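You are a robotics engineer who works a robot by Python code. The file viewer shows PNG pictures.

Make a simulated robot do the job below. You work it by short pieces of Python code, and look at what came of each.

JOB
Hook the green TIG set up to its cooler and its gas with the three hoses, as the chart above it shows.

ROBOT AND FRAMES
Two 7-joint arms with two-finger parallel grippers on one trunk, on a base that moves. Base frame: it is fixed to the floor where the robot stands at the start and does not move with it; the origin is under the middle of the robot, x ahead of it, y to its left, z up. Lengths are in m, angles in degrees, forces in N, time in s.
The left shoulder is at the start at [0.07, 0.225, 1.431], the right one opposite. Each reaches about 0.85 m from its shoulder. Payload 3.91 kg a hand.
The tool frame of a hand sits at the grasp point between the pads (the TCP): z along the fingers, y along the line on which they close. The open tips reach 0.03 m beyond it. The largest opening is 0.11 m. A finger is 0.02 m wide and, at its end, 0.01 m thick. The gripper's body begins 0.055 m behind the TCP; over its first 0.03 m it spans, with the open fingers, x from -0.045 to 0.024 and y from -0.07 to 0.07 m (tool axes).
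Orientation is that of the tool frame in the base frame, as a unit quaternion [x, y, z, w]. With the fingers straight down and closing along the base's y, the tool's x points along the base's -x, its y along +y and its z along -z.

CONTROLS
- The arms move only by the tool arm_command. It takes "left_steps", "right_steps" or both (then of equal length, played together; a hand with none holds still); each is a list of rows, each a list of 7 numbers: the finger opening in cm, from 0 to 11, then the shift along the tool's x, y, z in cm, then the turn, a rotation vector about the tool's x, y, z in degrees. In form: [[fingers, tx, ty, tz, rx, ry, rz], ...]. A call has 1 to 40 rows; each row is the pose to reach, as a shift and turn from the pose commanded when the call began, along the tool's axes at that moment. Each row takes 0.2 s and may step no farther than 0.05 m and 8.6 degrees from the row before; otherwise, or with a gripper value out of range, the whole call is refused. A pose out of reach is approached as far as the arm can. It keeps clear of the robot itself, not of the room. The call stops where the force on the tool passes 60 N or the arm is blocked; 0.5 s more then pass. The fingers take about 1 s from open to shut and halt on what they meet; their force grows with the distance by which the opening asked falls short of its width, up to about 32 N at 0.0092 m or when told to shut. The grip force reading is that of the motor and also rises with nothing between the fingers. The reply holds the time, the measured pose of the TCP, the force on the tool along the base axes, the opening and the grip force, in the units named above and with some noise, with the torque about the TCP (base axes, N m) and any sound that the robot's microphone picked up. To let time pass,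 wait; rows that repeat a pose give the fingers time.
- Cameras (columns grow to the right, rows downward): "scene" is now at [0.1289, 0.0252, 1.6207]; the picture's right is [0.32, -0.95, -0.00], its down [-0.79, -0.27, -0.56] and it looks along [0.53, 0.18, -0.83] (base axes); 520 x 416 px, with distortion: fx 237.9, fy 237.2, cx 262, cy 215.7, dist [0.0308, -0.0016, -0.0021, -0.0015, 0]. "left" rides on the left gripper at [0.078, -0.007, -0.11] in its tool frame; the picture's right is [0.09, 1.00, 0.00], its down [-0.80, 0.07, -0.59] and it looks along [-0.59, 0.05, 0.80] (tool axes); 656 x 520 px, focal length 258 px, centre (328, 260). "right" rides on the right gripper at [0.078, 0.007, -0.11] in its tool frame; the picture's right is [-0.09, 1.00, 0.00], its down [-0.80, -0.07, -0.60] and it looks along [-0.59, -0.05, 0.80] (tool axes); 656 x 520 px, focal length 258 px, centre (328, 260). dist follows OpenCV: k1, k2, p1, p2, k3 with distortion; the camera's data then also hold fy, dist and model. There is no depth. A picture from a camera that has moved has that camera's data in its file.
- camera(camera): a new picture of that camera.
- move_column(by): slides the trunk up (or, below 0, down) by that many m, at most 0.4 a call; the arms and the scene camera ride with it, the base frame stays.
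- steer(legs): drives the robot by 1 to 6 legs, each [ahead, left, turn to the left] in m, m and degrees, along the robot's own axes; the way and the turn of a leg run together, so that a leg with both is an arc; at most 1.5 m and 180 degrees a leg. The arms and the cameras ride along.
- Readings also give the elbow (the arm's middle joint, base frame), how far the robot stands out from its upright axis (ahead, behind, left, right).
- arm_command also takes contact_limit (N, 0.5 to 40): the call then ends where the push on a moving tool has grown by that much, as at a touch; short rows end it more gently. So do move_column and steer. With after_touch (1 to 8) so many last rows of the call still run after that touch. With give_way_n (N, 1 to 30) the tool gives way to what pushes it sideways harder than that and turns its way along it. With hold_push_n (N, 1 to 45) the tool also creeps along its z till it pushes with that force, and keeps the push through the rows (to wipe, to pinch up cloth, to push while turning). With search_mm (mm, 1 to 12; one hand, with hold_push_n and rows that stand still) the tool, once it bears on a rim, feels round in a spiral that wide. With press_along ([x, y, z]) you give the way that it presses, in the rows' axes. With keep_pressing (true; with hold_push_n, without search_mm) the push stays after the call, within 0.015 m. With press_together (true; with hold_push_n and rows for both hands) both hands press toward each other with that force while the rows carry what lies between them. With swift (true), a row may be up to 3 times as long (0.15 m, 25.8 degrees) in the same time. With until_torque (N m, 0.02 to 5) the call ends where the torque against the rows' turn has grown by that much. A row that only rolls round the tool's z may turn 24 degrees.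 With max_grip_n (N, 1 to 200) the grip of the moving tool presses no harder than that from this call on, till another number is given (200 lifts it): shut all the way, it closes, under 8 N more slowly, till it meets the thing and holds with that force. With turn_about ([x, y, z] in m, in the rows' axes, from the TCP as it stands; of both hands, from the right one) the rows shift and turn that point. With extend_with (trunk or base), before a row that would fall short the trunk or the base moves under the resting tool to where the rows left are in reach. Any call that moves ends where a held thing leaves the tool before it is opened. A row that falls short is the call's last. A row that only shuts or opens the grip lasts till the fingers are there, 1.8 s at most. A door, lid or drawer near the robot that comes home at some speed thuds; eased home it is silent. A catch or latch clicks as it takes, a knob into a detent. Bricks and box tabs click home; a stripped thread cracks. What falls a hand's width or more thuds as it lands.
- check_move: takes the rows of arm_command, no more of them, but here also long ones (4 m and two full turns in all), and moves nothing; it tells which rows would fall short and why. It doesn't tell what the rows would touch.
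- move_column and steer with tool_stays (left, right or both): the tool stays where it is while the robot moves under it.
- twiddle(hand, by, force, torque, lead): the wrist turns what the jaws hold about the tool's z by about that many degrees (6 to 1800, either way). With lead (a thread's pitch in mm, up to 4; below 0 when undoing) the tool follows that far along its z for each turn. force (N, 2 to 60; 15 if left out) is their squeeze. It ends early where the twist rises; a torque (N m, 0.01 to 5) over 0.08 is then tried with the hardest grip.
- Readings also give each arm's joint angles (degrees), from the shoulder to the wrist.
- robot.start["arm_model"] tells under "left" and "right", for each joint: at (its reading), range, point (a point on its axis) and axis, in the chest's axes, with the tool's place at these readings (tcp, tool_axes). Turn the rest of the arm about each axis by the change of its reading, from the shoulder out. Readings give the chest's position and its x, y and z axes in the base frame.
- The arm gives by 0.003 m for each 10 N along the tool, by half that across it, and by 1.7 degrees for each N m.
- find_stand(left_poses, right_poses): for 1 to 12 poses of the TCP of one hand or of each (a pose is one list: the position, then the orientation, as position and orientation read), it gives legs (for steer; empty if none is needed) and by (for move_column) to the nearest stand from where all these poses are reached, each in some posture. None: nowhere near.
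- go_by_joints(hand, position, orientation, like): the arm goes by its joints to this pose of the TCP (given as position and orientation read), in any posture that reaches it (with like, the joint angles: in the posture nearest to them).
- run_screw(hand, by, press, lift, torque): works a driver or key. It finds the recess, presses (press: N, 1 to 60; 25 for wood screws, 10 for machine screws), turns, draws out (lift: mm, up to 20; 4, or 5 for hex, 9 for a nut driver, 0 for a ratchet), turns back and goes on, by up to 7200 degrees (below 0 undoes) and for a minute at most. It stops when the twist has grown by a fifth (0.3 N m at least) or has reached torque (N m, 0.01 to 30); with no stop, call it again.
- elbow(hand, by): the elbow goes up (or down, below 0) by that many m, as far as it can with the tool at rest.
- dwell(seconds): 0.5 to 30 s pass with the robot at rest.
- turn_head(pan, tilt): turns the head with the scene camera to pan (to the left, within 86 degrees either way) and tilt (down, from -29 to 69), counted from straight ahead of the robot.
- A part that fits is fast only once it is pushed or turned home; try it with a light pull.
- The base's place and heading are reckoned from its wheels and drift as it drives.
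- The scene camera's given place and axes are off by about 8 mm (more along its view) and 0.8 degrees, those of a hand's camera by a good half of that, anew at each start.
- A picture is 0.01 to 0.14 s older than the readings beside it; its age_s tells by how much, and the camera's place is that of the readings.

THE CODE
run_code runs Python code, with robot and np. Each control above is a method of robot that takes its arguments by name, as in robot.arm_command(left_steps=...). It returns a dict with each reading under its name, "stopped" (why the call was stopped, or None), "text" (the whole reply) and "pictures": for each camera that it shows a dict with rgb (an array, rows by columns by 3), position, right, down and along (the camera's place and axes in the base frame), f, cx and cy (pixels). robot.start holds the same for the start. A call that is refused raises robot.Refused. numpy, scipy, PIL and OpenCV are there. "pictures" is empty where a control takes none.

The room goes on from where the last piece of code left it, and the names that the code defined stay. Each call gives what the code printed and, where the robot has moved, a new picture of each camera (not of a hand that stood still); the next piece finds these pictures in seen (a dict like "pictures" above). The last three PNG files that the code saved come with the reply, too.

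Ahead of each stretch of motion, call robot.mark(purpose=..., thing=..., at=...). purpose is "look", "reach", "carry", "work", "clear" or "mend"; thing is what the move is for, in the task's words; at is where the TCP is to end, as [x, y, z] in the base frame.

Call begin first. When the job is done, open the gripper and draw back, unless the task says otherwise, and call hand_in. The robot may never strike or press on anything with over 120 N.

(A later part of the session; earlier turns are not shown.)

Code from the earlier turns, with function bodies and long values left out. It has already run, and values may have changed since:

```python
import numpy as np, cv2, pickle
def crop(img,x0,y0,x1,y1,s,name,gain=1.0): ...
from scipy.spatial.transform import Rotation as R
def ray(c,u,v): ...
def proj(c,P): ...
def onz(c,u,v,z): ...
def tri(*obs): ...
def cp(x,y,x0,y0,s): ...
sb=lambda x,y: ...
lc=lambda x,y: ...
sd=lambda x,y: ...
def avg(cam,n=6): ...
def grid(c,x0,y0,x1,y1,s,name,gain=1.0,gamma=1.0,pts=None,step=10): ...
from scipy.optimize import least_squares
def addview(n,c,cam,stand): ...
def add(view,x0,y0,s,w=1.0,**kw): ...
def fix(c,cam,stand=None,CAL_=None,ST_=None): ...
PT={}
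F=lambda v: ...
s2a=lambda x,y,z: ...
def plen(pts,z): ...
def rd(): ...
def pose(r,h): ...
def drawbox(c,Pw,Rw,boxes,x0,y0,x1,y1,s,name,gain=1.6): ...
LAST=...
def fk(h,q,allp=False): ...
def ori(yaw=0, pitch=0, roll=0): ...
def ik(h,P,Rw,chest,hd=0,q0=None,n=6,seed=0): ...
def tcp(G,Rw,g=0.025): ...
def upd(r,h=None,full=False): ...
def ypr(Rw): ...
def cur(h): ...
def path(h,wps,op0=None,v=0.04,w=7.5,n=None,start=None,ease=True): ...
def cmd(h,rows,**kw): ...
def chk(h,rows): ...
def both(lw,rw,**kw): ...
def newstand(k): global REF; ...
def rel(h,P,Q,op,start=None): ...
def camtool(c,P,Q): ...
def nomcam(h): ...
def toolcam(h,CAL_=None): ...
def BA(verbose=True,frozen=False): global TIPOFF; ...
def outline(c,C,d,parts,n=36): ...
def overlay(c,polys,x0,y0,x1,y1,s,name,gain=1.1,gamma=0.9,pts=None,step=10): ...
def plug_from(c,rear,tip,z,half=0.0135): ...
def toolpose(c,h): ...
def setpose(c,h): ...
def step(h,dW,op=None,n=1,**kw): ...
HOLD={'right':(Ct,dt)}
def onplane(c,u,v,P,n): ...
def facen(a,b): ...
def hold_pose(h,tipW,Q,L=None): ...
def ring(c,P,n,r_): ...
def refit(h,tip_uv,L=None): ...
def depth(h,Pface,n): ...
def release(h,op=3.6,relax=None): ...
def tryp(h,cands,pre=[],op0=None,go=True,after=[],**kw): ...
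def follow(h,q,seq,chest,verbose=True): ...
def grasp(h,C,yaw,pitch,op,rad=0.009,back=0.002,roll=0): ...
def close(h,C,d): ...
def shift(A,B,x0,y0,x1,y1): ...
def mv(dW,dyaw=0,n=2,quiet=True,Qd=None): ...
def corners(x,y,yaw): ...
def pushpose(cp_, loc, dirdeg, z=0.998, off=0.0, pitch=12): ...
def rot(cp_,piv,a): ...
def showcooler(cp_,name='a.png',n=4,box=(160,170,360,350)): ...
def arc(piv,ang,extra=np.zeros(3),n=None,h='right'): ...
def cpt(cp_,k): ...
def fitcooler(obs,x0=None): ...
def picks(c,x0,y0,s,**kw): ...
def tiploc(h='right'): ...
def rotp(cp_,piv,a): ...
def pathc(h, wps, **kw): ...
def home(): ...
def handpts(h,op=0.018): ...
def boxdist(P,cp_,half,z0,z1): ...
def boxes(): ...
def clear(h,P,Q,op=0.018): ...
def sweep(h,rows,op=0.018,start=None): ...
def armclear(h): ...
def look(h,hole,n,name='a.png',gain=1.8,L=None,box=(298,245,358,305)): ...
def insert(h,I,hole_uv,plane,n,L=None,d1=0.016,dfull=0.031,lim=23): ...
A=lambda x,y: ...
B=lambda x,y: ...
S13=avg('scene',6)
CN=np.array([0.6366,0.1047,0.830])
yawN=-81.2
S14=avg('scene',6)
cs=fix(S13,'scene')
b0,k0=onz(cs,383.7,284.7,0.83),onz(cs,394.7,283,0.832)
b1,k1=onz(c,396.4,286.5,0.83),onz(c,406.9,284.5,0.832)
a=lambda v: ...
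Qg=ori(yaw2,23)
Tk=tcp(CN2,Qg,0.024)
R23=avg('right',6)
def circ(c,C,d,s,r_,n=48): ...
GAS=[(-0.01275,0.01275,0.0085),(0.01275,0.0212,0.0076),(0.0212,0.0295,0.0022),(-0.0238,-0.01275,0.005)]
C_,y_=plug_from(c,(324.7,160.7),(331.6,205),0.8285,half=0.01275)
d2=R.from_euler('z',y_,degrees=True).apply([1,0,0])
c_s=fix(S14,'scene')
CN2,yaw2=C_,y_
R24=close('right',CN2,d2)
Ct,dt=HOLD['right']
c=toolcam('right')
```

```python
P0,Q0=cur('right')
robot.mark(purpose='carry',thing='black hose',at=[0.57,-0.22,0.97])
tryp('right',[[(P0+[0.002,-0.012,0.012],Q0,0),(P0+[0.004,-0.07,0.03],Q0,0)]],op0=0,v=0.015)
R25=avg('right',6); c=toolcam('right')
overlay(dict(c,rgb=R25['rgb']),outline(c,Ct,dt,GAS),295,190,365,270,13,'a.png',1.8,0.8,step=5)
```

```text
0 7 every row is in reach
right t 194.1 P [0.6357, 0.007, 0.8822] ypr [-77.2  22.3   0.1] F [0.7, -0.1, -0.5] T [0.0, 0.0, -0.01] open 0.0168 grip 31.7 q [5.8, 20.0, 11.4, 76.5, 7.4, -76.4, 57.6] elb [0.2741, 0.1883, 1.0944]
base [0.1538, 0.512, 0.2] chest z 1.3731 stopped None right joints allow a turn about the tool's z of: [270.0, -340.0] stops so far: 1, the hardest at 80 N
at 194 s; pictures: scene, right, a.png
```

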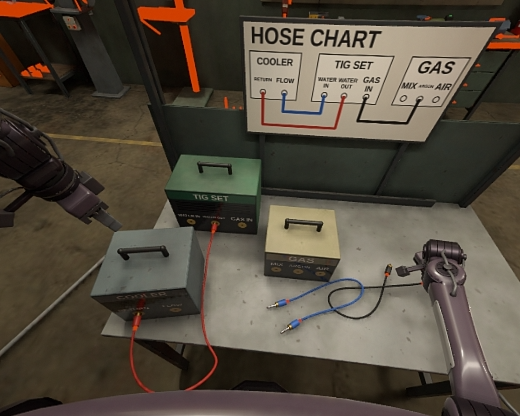

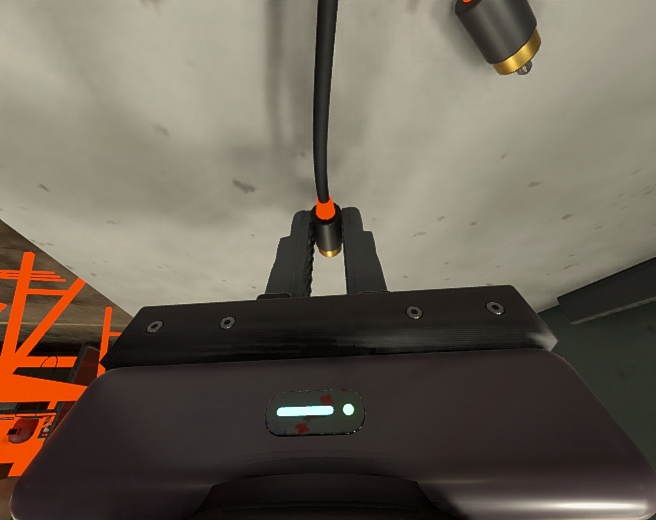

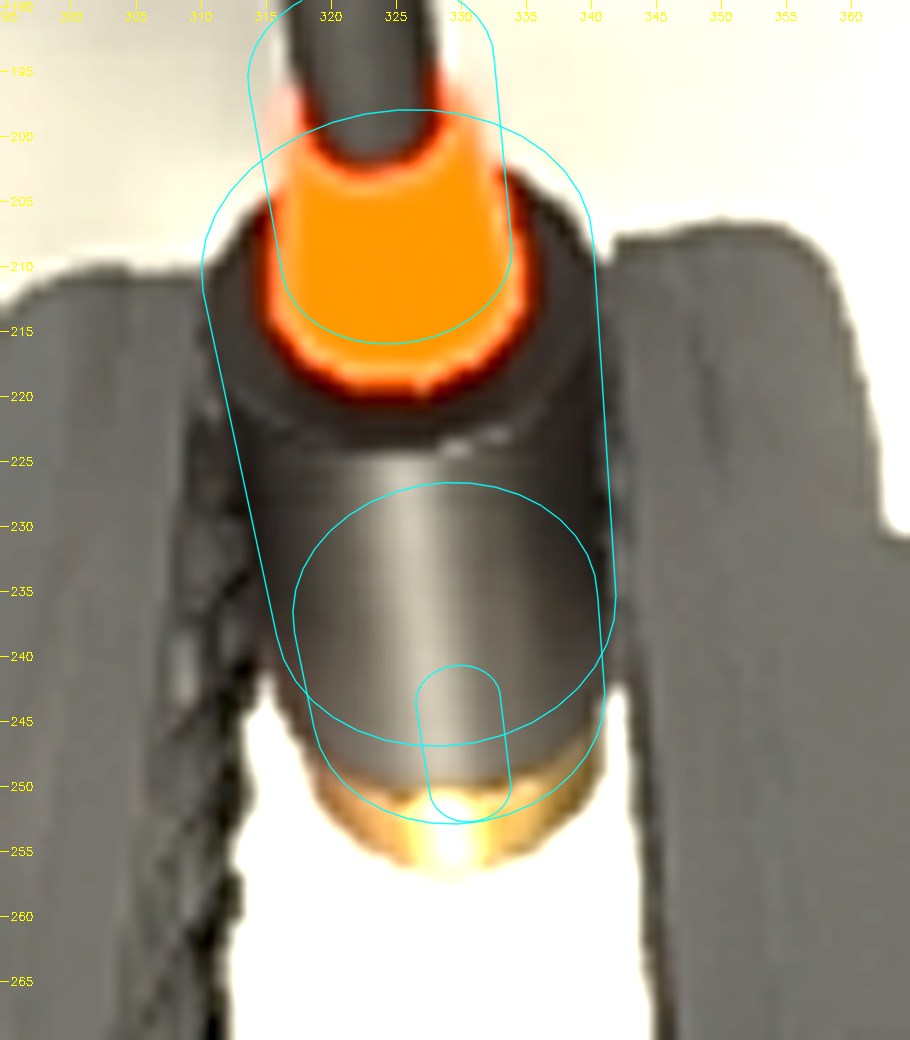

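```python
S15=avg('scene',10); grid(S15,300,255,430,335,9,'a.png',1.1,0.9,step=10)
```

```text
at 194 s; pictures: a.png
```

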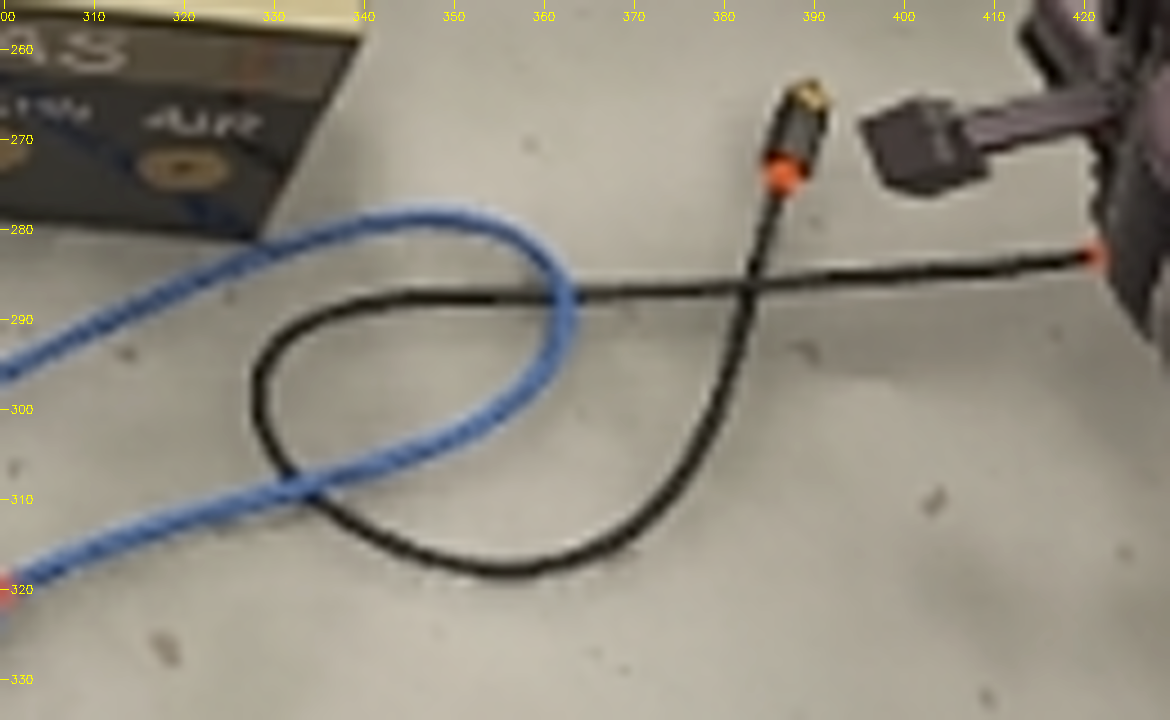

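```python
P0,Q0=cur('right')
tryp('right',[[([0.635,-0.09,0.905],ori(-76,22),0),([0.61,-0.17,0.97],ori(-66,22),0)]],op0=0,v=0.025)
S16=avg('scene',10); grid(S16,300,235,500,355,6,'a.png',1.1,0.9,step=10)
```

```text
0 10 every row is in reach
right t 197.2 P [0.6085, -0.169, 0.9691] ypr [-66.2  21.8   0.2] F [-0.1, 0.8, 0.7] T [0.0, 0.01, 0.01] open 0.0168 grip 32.4 q [15.6, 29.0, 38.3, 65.9, -13.6, -75.7, 36.8] elb [0.31, 0.1341, 1.1279]
base [0.1538, 0.512, 0.2] chest z 1.3723 stopped None right joints allow a turn about the tool's z of: [310.0, -300.0] stops so far: 1, the hardest at 80 N
at 197 s; pictures: scene, right, a.png
```

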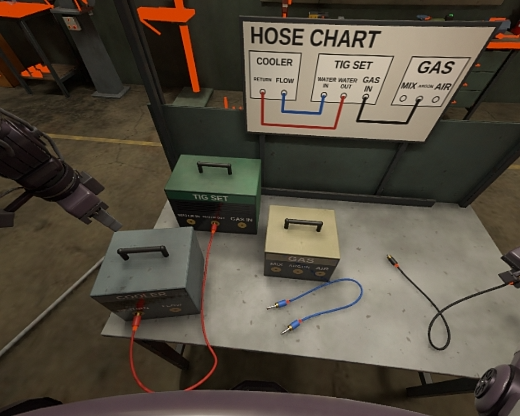

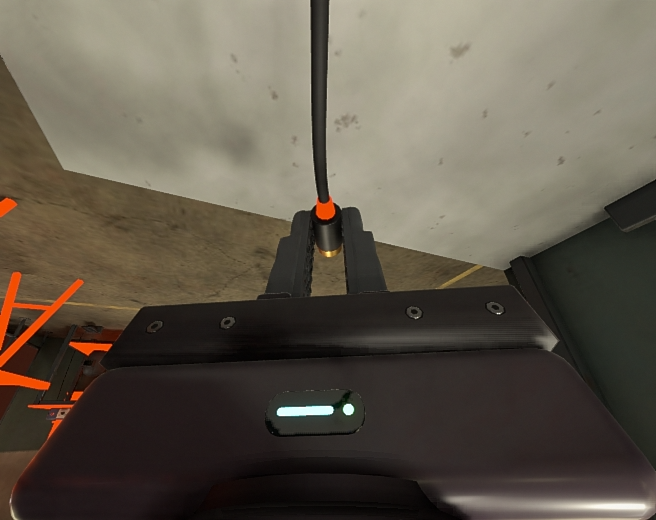

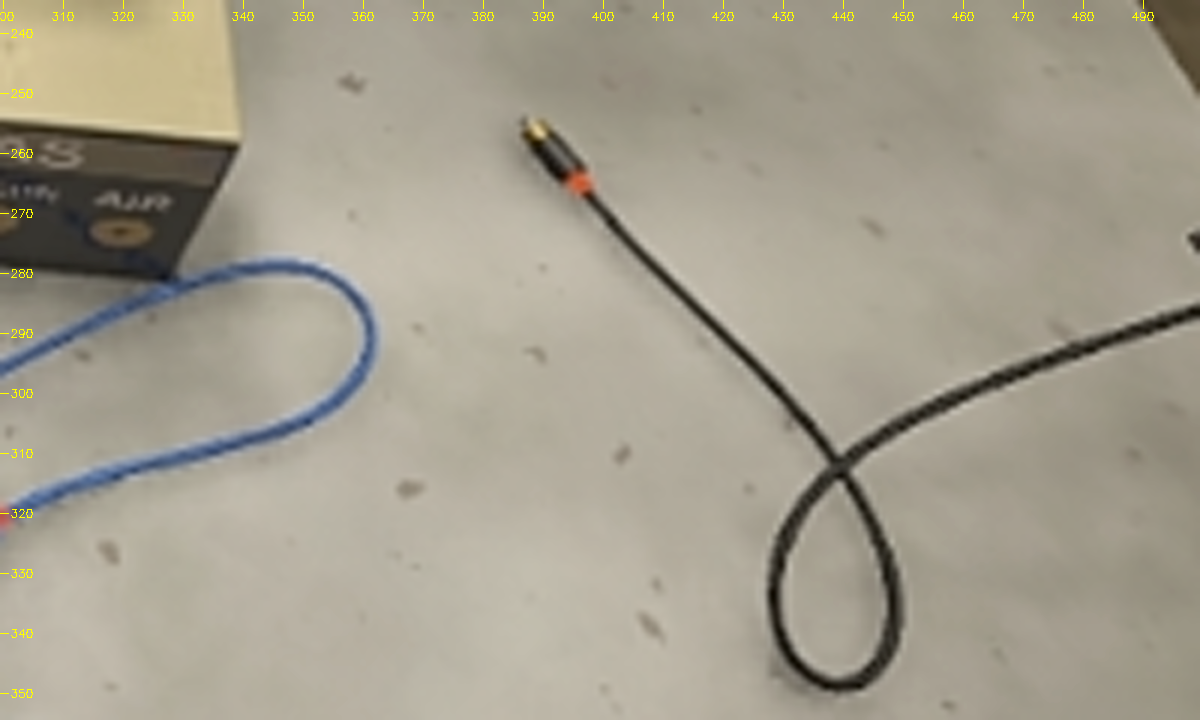

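```python
GL=0.0295
def holdfix(h,rear_px,rad=0.0085,half=0.01275,pitch=None):
    Ct,dt=HOLD[h]; c=toolcam(h); th=np.arctan2(dt[2],-dt[0]) if pitch is None else np.radians(pitch)
    dt=np.array([-np.cos(th),0,np.sin(th)])
    def mk(s):
        up=np.array([-np.sin(th),0,-np.cos(th)]); return np.array([0.01,0,0.0293])+up*rad+dt*s
    so=least_squares(lambda x:[proj(c,mk(x[0])-half*dt)[1]-rear_px[1]],[0.01]); HOLD[h]=(mk(so.x[0]),dt); print(HOLD[h],proj(c,HOLD[h][0]-half*dt))
holdfix('right',(325.3,213))
Ct,dt=HOLD['right']; c=toolcam('right')
overlay(dict(c,rgb=R25['rgb']),outline(c,Ct,dt,GAS),295,190,365,270,13,'b.png',1.8,0.8,step=5)
nG=facen(PT['gTFL']+PT['gBFL'],PT['gTFR']+PT['gBFR']); yG=np.degrees(np.arctan2(nG[1],nG[0])); print(nG,yG,PT['argon'])
pit=np.degrees(np.arctan2(dt[2],-dt[0])); Qi=ori(yG,pit+1)
Pin=hold_pose('right',PT['argon']+nG*0.0083,Qi,GL); print(Pin,clear('right',Pin,Qi))
Ppre=hold_pose('right',PT['argon']-nG*0.035,Qi,GL)
w=[([0.60,0.0,1.02],ori(-40,22),0),([0.55,0.25,0.98],ori(-12,22),0),(Ppre+[-0.012,-0.02,0.012],Qi,0),(Ppre,Qi,0)]
rows=path('right',w,op0=0,v=0.04); chk('right',rows+[rel('right',Pin,Qi,0)]); print(sweep('right',rows))
q=follow('right',np.array(LAST['right_joint angles']),[(a,b) for a,b,_ in w]+[(Pin,Qi)],np.array(LAST['chest position']))
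```

```text
(array([0.0003, 0.    , 0.0241]), array([-0.9245,  0.    ,  0.3812])) [325.1985 213.    ]
[ 0.9985 -0.0539  0.    ] -3.087909399457422 [0.6438 0.4082 0.8806]
[0.6134 0.4099 0.9023] {'cooler': 232, 'chandle': 294, 'tig': 203, 'gas': 9, 'ghandle': 95, 'table': 51}
18 rows: every row is in reach
{'cooler': 227, 'chandle': 295, 'tig': 242, 'gas': 53, 'ghandle': 138, 'table': 51}
0.0 [  7.   5.  41. 103. -22. -90.  20.] elbow [0.28 0.25 1.08]
0.0 [-21.   1.  12. 126. -34. -82.  37.] elbow [0.14 0.28 1.08]
0.0 [ -6.  28. -35. 113.  -9. -75.  55.] elbow [0.21 0.16 1.1 ]
0.0 [  0.  28. -41. 108. -12. -74.  62.] elbow [0.24 0.16 1.1 ]
0.0 [  5.  23. -36. 102. -19. -73.  63.] elbow [0.27 0.18 1.09]
at 197 s; pictures: scene, b.png
```

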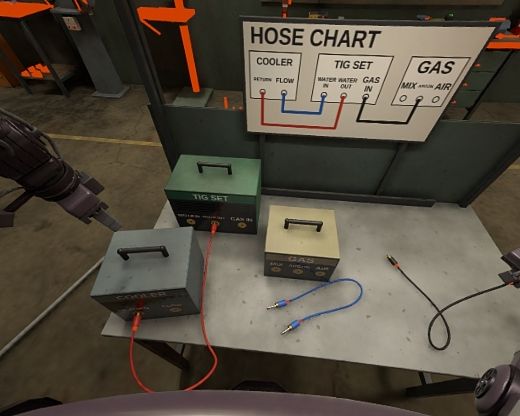

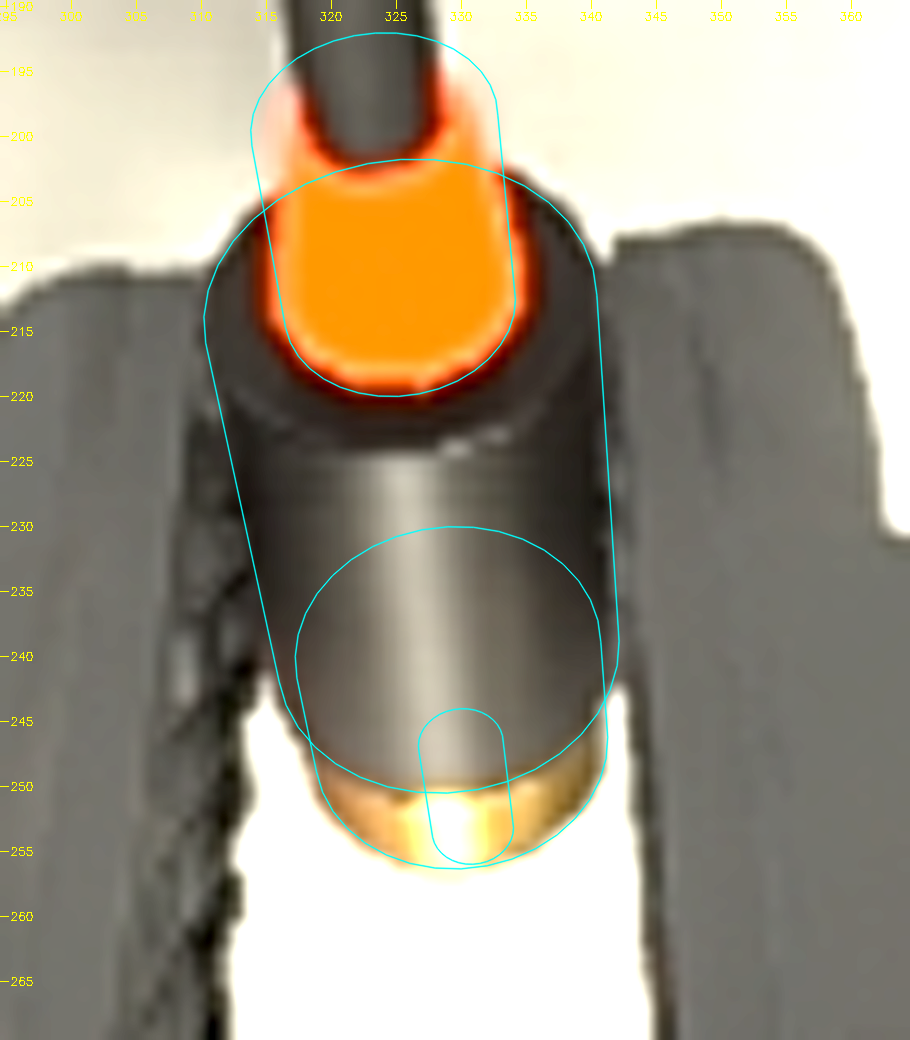

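```python
robot.mark(purpose='carry',thing='black hose to ARGON',at=[float(x) for x in Pin])
w=[([0.61,0.0,1.02],ori(-42,22),0),([0.58,0.23,0.98],ori(-14,23),0),(Ppre+[-0.006,-0.025,0.012],Qi,0),(Ppre,Qi,0)]
rows=path('right',w,op0=0,v=0.036); print(sweep('right',rows))
tryp('right',[w],op0=0,v=0.036)
R26=look('right',PT['argon'],nG,L=GL,box=(300,235,360,300),gain=2.0)
```

```text
{'cooler': 227, 'chandle': 295, 'tig': 242, 'gas': 42, 'ghandle': 124, 'table': 51}
0 18 every row is in reach
right t 201.8 P [0.5713, 0.4107, 0.8999] ypr [-3.1 23.5 -0.2] F [-0.3, -0.4, -0.7] T [0.02, -0.01, 0.0] open 0.0168 grip 32.2 q [-0.9, 28.0, -40.6, 109.2, -7.9, -73.6, 58.3] elb [0.2359, 0.1631, 1.1018]
base [0.1538, 0.512, 0.2] chest z 1.373 stopped None right joints allow a turn about the tool's z of: [160.0, -350.0] stops so far: 1, the hardest at 80 N
P [0.5708 0.4115 0.9011] [-3.2 23.5 -0.1] tip [0.6096 0.4093 0.8794] hole-tip [ 0.0342 -0.0011  0.0011] hole px [335.004  276.1339] tip px [330.8252 253.2716]
at 202 s; pictures: scene, right, a.png
```

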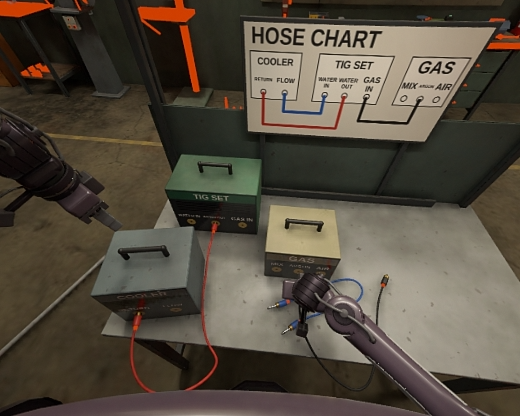

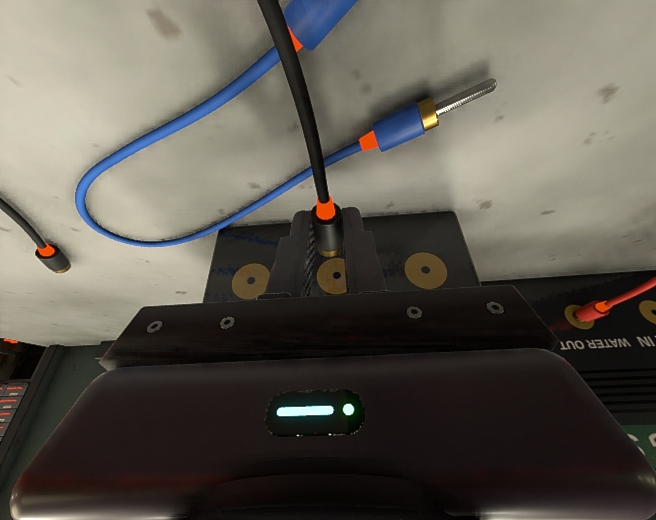

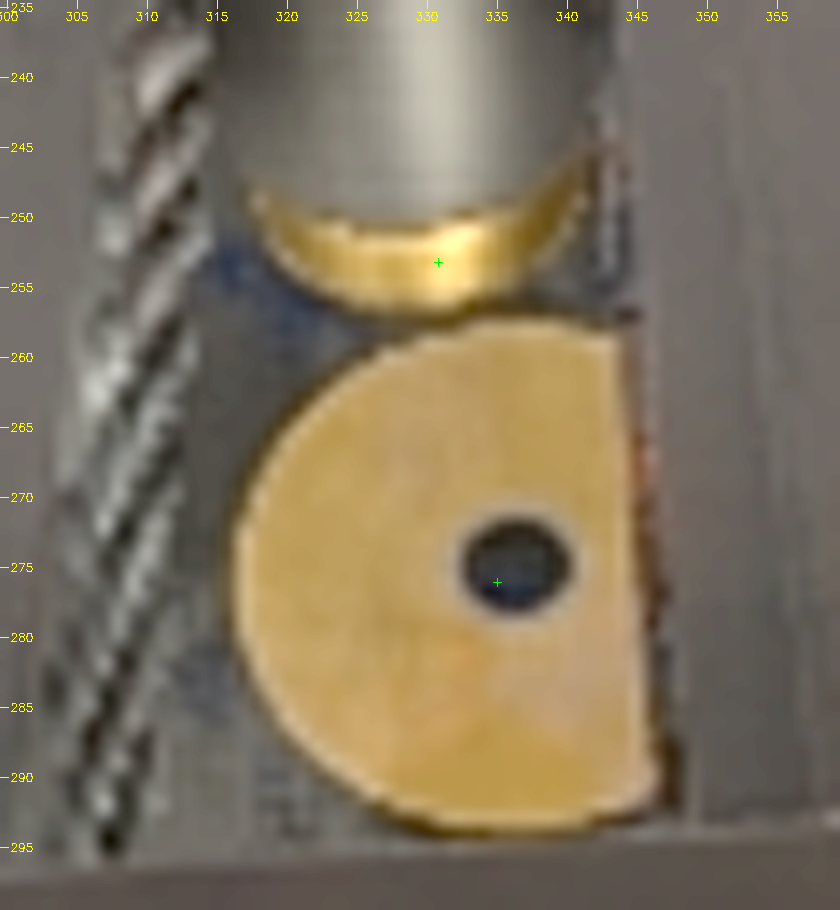

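```python
c=fix(R26,'right'); hole=onplane(c,336.3,274.8,PT['argon'],nG); print(hole)
print('mix',onplane(c,425.8,269.8,PT['argon'],nG),'air',onplane(c,251,281,PT['argon'],nG))
P0,Q0=cur('right'); Ct,dt=HOLD['right']; tip=P0+Q0.apply(Ct+GL*dt)
step('right',hole-nG*0.008-tip,n=3)
R27=look('right',hole,nG,L=GL,box=(300,225,360,290),gain=2.0)
```

```text
[0.6438 0.4093 0.8794]
mix [0.6477 0.4807 0.88  ] air [0.64   0.3385 0.8802]
right t 203.0 P [0.5982, 0.4093, 0.9015] ypr [-3.1 23.5 -0.2] F [-1.2, 0.3, -1.0] T [-0.01, -0.02, 0.01] open 0.0168 grip 32.6 q [0.9, 24.1, -36.7, 105.3, -10.8, -73.5, 56.0] elb [0.2475, 0.1786, 1.0945]
base [0.1538, 0.512, 0.2] chest z 1.373 stopped None right joints allow a turn about the tool's z of: [150.0, -350.0] stops so far: 1, the hardest at 80 N
P [0.5971 0.4097 0.9014] [-3.2 23.5 -0. ] tip [0.6358 0.4075 0.8797] hole-tip [ 0.008   0.0019 -0.0003] hole px [334.8034 258.3722] tip px [330.8252 253.2716]
at 203 s; pictures: scene, right, a.png
```

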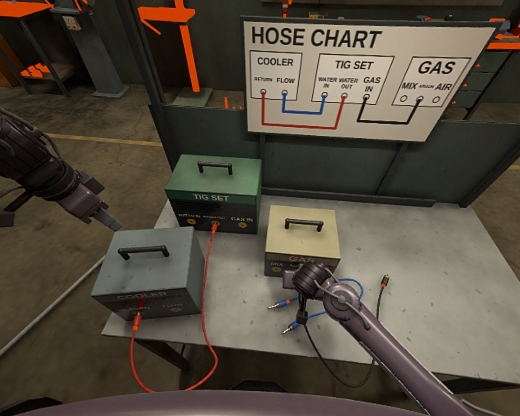

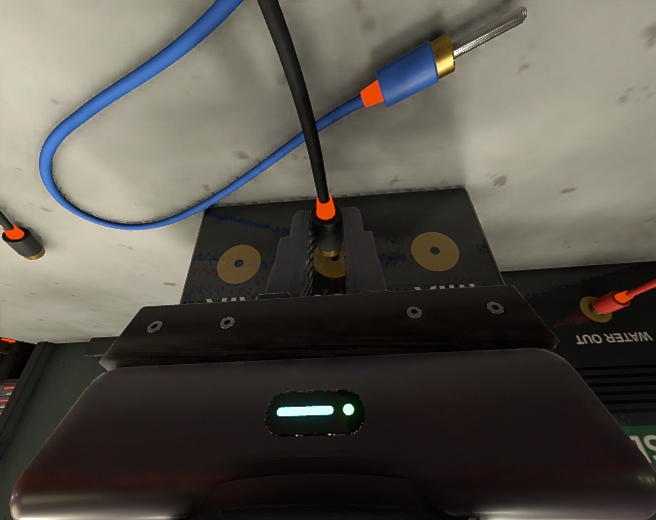

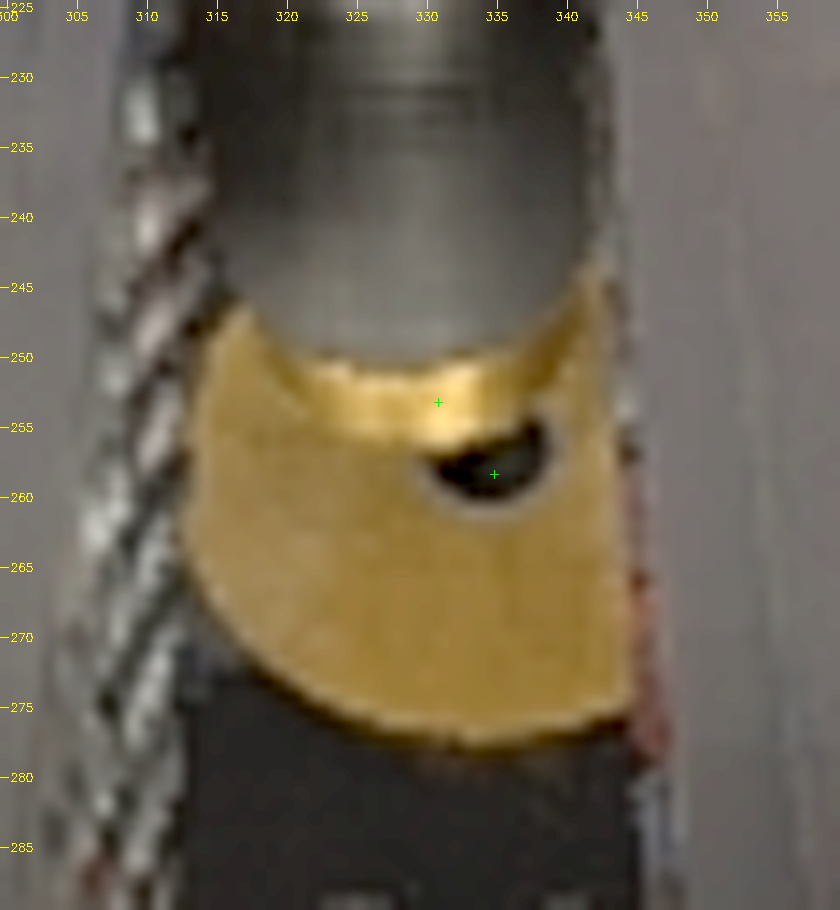

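```python
def disc(I,u,v,rad=32):
    im=I['rgb'].astype(float); x0,y0=int(u-rad),int(v-rad); sub=cv2.resize(im[y0:y0+2*rad,x0:x0+2*rad],None,fx=4,fy=4,interpolation=cv2.INTER_CUBIC)
    lum=sub[...,0]; hi=np.median(lum[rad*4-40:rad*4+40,rad*4-50:rad*4-25]); lo=np.percentile(lum,15)
    m=(lum>(hi+lo)/2)&(sub[...,0]>1.25*sub[...,2]); cs,_=cv2.findContours(m.astype(np.uint8),cv2.RETR_EXTERNAL,cv2.CHAIN_APPROX_NONE); cc=max(cs,key=cv2.contourArea)
    return (cc[:,0]+0.5)/4-0.5+[x0,y0]
def disc3(I,h,u,v,P,n,rad=32):
    c=fix(I,h); X=np.array([onplane(c,*p,P,n) for p in disc(I,u,v,rad)[::4]]); e=np.array([-n[1],n[0],0]); xy=np.c_[(X-P)@e,(X-P)[:,2]]
    A=np.c_[2*xy,np.ones(len(xy))]; s=np.linalg.lstsq(A,(xy**2).sum(1),rcond=None)[0]; return P+s[0]*e+[0,0,s[1]],np.sqrt(s[2]+s[0]**2+s[1]**2)
for off in (0,-0.002,-0.004):
  for I,a,b in ((R26,(426,270),(251,281)),(R27,(435,252),(239,264))):
    m,rm=disc3(I,'right',*a,PT['argon']+nG*off,nG); k,rk=disc3(I,'right',*b,PT['argon']+nG*off,nG); print(off,m,k,'sp %.4f r %.4f %.4f'%(np.linalg.norm(m-k),rm,rk),'mid',(m+k)/2)
```

```text
0 [0.6477 0.4802 0.8797] [0.64   0.3378 0.8795] sp 0.1426 r 0.0163 0.0162 mid [0.6438 0.409  0.8796]
0 [0.6477 0.4804 0.8783] [0.6399 0.3373 0.8778] sp 0.1433 r 0.0164 0.0165 mid [0.6438 0.4088 0.878 ]
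-0.002 [0.6456 0.4796 0.8807] [0.638  0.3387 0.8805] sp 0.1411 r 0.0161 0.0161 mid [0.6418 0.4092 0.8806]
-0.002 [0.6456 0.4797 0.8795] [0.638  0.3383 0.879 ] sp 0.1415 r 0.0162 0.0163 mid [0.6418 0.409  0.8792]
-0.004 [0.6436 0.4791 0.8817] [0.6361 0.3397 0.8815] sp 0.1396 r 0.0159 0.0159 mid [0.6398 0.4094 0.8816]
-0.004 [0.6436 0.479  0.8807] [0.6361 0.3394 0.8801] sp 0.1398 r 0.0160 0.0161 mid [0.6398 0.4092 0.8804]
at 203 s; pictures: none, as the robot has not moved
```

```python
robot.mark(purpose='work',thing='black hose into ARGON',at=[float(x) for x in Pin])
Pface,r=insert('right',R27,(334.5,256.6),PT['argon']-nG*0.0037,nG,L=GL,d1=0.006,dfull=0.0085,lim=22)
R28=avg('right',6); grid(R28,290,190,370,290,9,'a.png',2.0,0.7,step=5)
```

```text
gap 0.0042 lat [0.0001 0.0023 0.0004]
right t 204.2 P [0.6061, 0.412, 0.9023] ypr [-3.1 23.  -0.2] F [-4.0, 0.2, -2.8] T [0.03, 0.2, -0.03] open 0.0168 grip 31.9 q [1.9, 22.2, -35.7, 103.5, -11.7, -74.1, 55.2] elb [0.2525, 0.191, 1.0922]
base [0.1537, 0.512, 0.2] chest z 1.3728 stopped None right joints allow a turn about the tool's z of: [150.0, -350.0] stops so far: 1, the hardest at 80 N
depth 0.0047
right t 205.7 P [0.6127, 0.412, 0.9012] ypr [-2.9 22.5 -0.3] F [-18.7, -0.2, 1.8] T [0.01, 0.38, 0.0] open 0.0168 grip 32.0 q [2.6, 20.2, -33.7, 101.5, -13.5, -74.3, 54.0] elb [0.2546, 0.2001, 1.089]
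base [0.1536, 0.512, 0.2] chest z 1.3721 stopped None right joints allow a turn about the tool's z of: [150.0, -350.0] heard: snap stops so far: 1, the hardest at 80 N
depth 0.0113
at 206 s; pictures: scene, right, a.png
```

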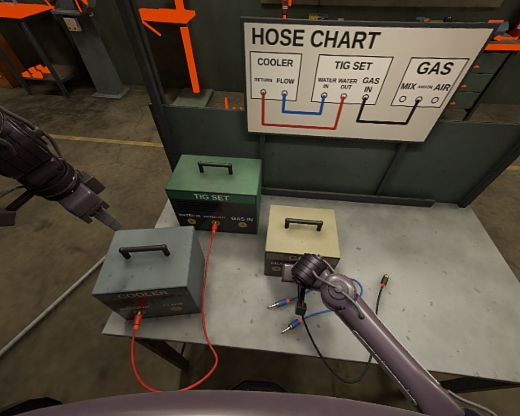

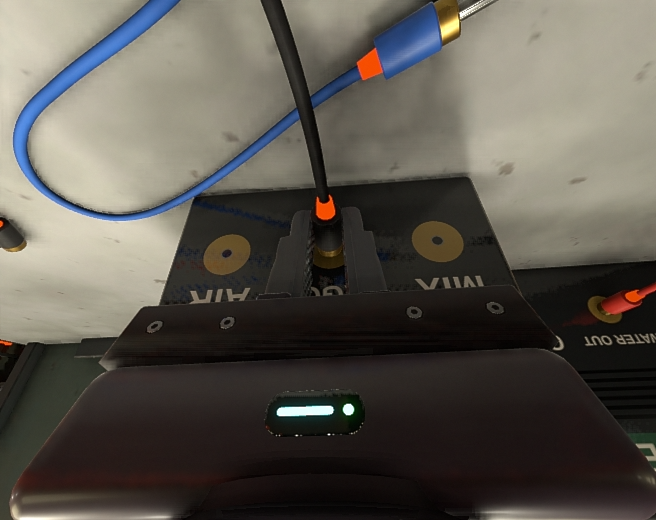

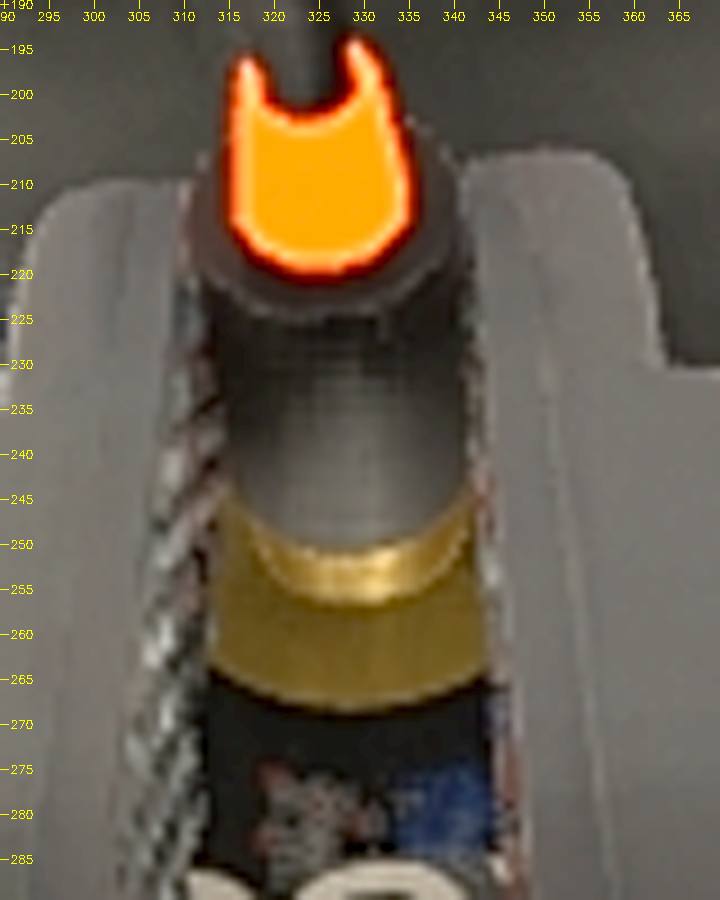

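```python
r=step('right',-nG*0.0105,n=3); print('depth',depth('right',Pface,nG))
r=robot.dwell(seconds=0.5) if False else None
S17=avg('scene',8); grid(S17,260,240,460,400,6,'a.png',1.1,0.9,step=10)
```

```text
right t 206.6 P [0.6123, 0.412, 0.9007] ypr [-2.9 23.3 -0.1] F [1.4, 0.0, -2.4] T [0.01, 0.03, 0.0] open 0.0168 grip 32.2 q [2.2, 22.0, -35.4, 103.0, -11.7, -73.5, 54.8] elb [0.2534, 0.1922, 1.0915]
base [0.1541, 0.512, 0.3] chest z 1.3731 stopped None right joints allow a turn about the tool's z of: [150.0, -350.0] stops so far: 1, the hardest at 80 N
depth 0.01085933067402262
at 207 s; pictures: scene, left, a.png
```

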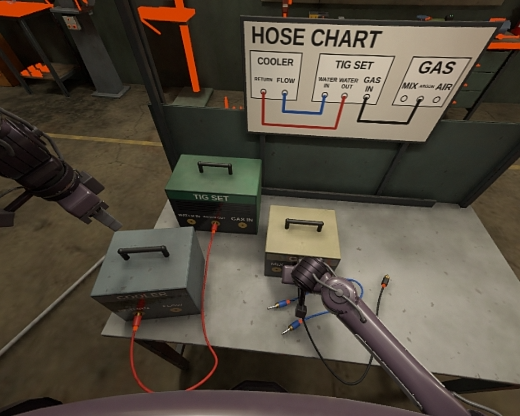

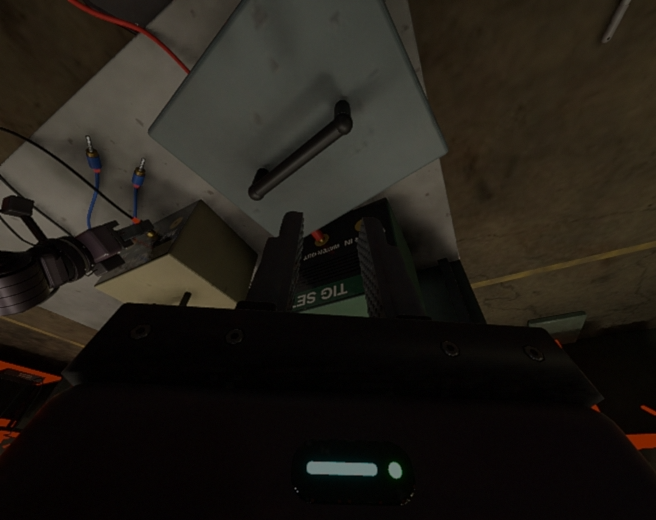

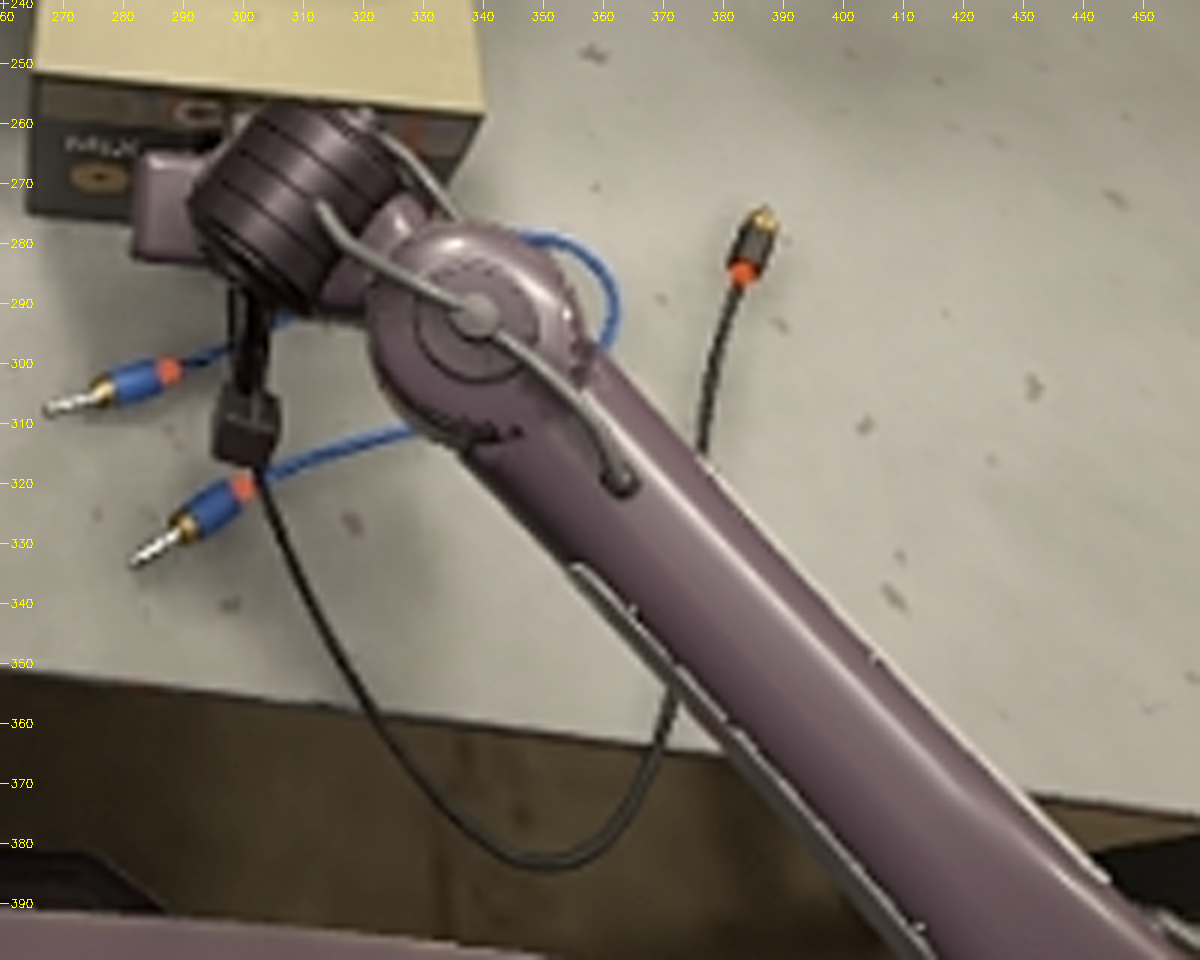

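```python
r=step('right',-nG*0.002,n=1); print('depth',depth('right',Pface,nG))
c=fix(S17,'scene'); b1,k1=onz(c,383.2-.7,284.9-.5,0.829),onz(c,386.8-.7,276.3-.5,0.829)
C3=b1+(k1-b1)*0.52; yaw3=a(k1-b1); print(b1,k1,C3,yaw3)
```

```text
right t 207.1 P [0.6128, 0.4121, 0.9014] ypr [-3.2 23.7 -0.2] F [5.0, 0.3, -1.0] T [-0.02, -0.04, 0.06] open 0.0168 grip 31.7 q [2.3, 22.5, -36.1, 103.2, -11.1, -73.3, 55.1] elb [0.2531, 0.1879, 1.0932]
base [0.154, 0.512, 0.2] chest z 1.3724 stopped None right joints allow a turn about the tool's z of: [150.0, -350.0] stops so far: 1, the hardest at 80 N
depth 0.011353217893967723
Traceback (most recent call last):
  File "code112", line 3, in <module>
    C3=b1+(k1-b1)*0.52; yaw3=a(k1-b1); print(b1,k1,C3,yaw3)
                             ~^^^^^^^
TypeError: 'tuple' object is not callable
at 207 s; pictures: scene
```

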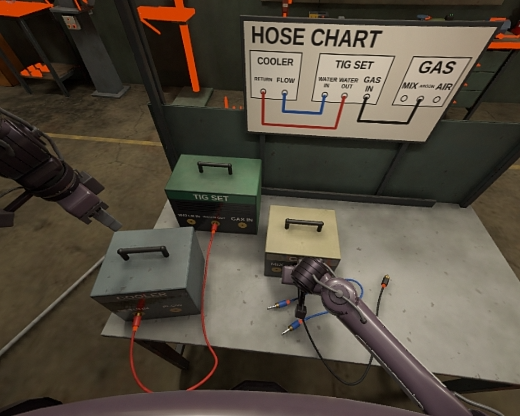

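```python
ang=lambda v:np.degrees(np.arctan2(v[1],v[0]))
C3=b1+(k1-b1)*0.52; yaw3=ang(k1-b1); print(b1,k1,C3,yaw3)
Qg=ori(yaw3,22); Tk=tcp(C3,Qg,0.024); P0,Q0=cur('right')
robot.mark(purpose='reach',thing='second black hose plug',at=[float(x) for x in Tk])
w=[(P0+[-0.014,0,0.04],Q0,3.6),([0.585,0.30,0.955],ori(yaw3*0.4,23),3.6),(Tk+[-0.004,0.01,0.055],Qg,3.6),(Tk+[0,0,0.04],Qg,3.6)]
print(sweep('right',path('right',w,op0=3.6,v=0.035),0.036))
tryp('right',[w],pre=release('right',3.6,relax=nG*0.0015),op0=3.6,v=0.035)
R29=avg('right',6); c=fix(R29,'right'); d3=R.from_euler('z',yaw3,degrees=True).apply([1,0,0])
overlay(c,outline(c,C3,d3,GAS),290,125,370,225,10,'a.png',1.3)
```

```text
[0.6344 0.1252 0.829 ] [0.6661 0.1043 0.829 ] [0.6509 0.1143 0.829 ] -33.47794842457376
{'cooler': 228, 'chandle': 291, 'tig': 209, 'gas': 17, 'ghandle': 102, 'table': 40}
0 14 every row is in reach
right t 210.7 P [0.6382, 0.1208, 0.8879] ypr [-33.5  21.4  -0.3] F [0.3, 0.3, -0.1] T [-0.01, 0.03, 0.01] open 0.0356 grip 0.1 q [-4.1, 14.8, 12.7, 92.4, -19.8, -70.3, 44.1] elb [0.2229, 0.2087, 1.0829]
base [0.1538, 0.512, 0.2] chest z 1.3725 stopped None right joints allow a turn about the tool's z of: [130.0, -310.0] stops so far: 1, the hardest at 80 N
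at 211 s; pictures: scene, right, a.png
```

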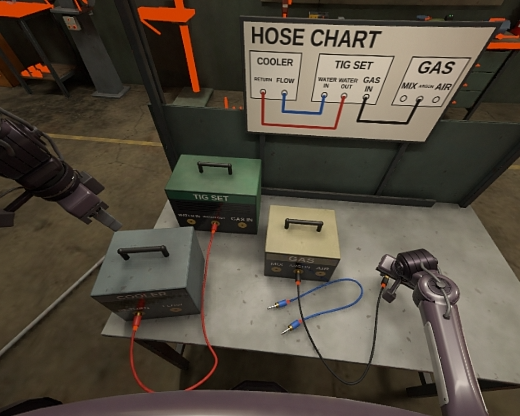

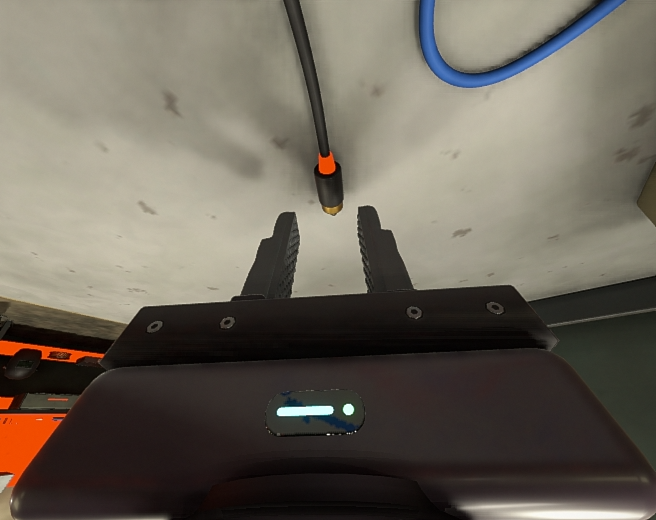

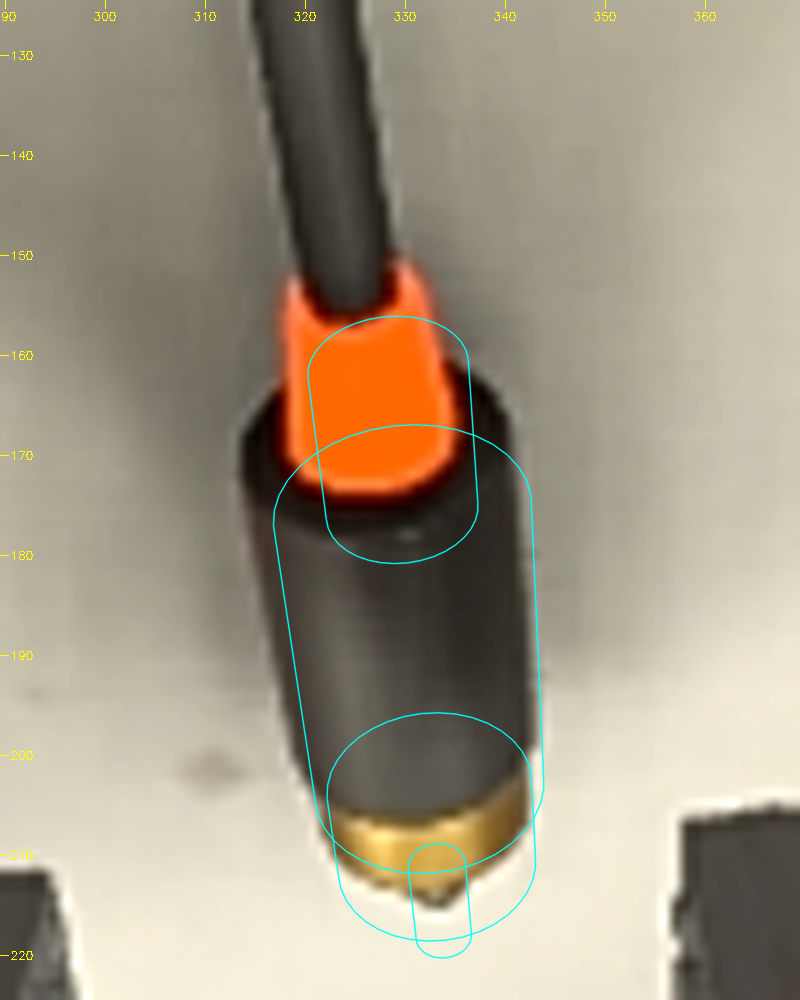

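```python
C_,y_=plug_from(c,(327,169),(333.2,213),0.8285,half=0.01275)
d3=R.from_euler('z',y_,degrees=True).apply([1,0,0])
overlay(c,outline(c,C_,d3,GAS),300,140,360,225,12,'a.png',1.3)
c_s=fix(S17,'scene'); print(tri((c,326,163),(c_s,383.2-.7,284.9-.5)),tri((c,332,204),(c_s,386.8-.7,276.3-.5)))
```

```text
rear [0.6354 0.123  0.8285] tip [0.6709 0.101  0.8285] len 0.0418 yaw -31.9
(array([0.6417, 0.1173, 0.8125]), array([0.0007, 0.0007])) (array([0.6719, 0.0988, 0.8175]), array([0.0008, 0.0008]))
at 211 s; pictures: a.png
```

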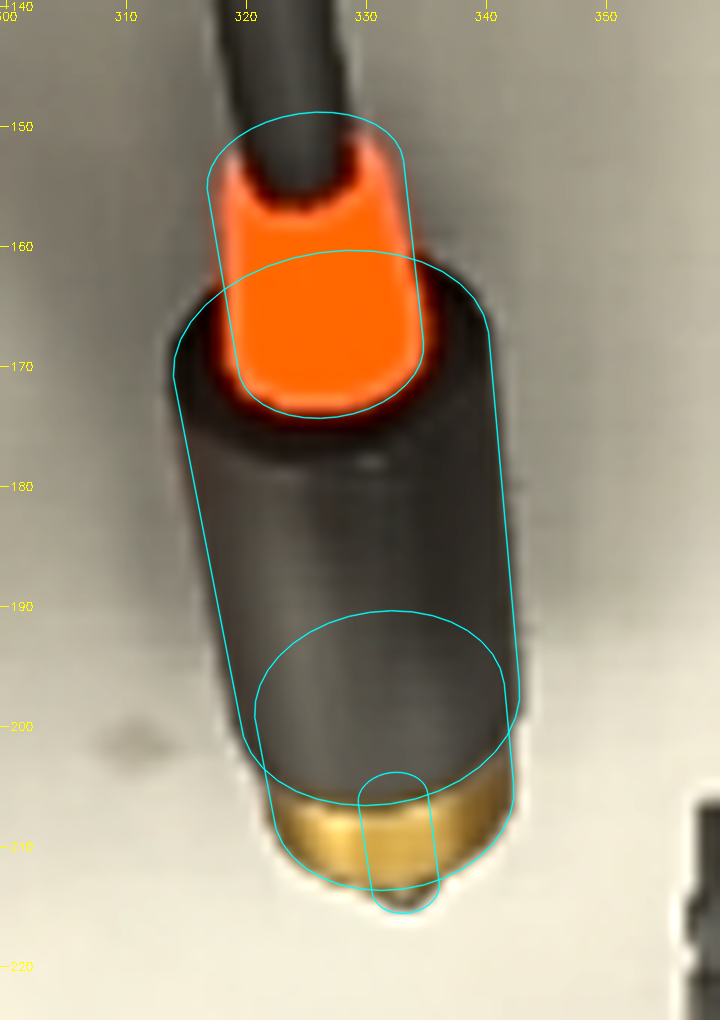

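```python
C3,yaw3=C_,y_
T=grasp('right',C3,yaw3,22,3.6,rad=0.0085,back=-0.002)
R30=close('right',C3,d3)
Ct,dt=HOLD['right']; c=toolcam('right')
overlay(dict(c,rgb=R30['rgb']),outline(c,Ct,dt,GAS),295,190,365,270,13,'a.png',1.8,0.8,step=5)
```

```text
right t 212.1 P [0.6417, 0.1183, 0.8585] ypr [-31.7  22.2   0.3] F [0.5, -0.1, 0.1] T [0.0, 0.0, 0.0] open 0.0356 grip 0.1 q [-4.0, 16.4, 10.1, 87.3, -17.8, -64.2, 43.1] elb [0.2244, 0.2023, 1.0845]
base [0.1538, 0.512, 0.2] chest z 1.3725 stopped None right joints allow a turn about the tool's z of: [110.0, -300.0] stops so far: 1, the hardest at 80 N
right t 214.0 P [0.6397, 0.1195, 0.8513] ypr [-31.8  22.1   0.2] F [1.0, -0.7, 1.1] T [-0.08, 0.01, -0.03] open 0.0357 grip 0.3 q [-4.2, 16.7, 9.2, 86.3, -16.7, -62.9, 43.1] elb [0.226, 0.2023, 1.0868]
base [0.1538, 0.512, 0.2] chest z 1.3725 stopped stopped in row 7 (right hand): the force on the tool changed by as much as was asked; the commanded pose now lies on the row's line, as far along as the tool got right joints allow a turn about the tool's z of: [110.0, -310.0] stops so far: 1, the hardest at 80 N stopped in row 7 (right hand): the force on the tool changed by as much as was asked; the commanded pose now lies on the row's line, as far along as the tool got
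expected [0.6403 0.12   0.8509]
right t 214.9 P [0.6392, 0.1198, 0.8513] ypr [-31.7  22.2  -0.1] F [-0.8, -0.5, 2.7] T [-0.04, -0.01, 0.02] open 0.0165 grip 32.2 q [-4.2, 16.8, 9.0, 86.3, -16.6, -63.0, 43.1] elb [0.2269, 0.2043, 1.0839]
base [0.1538, 0.512, 0.2] chest z 1.3725 stopped None right joints allow a turn about the tool's z of: [110.0, -310.0] stops so far: 1, the hardest at 80 N
hold [0.0006 0.     0.024 ] [-0.9255  0.      0.3788]
at 215 s; pictures: scene, right, a.png
```

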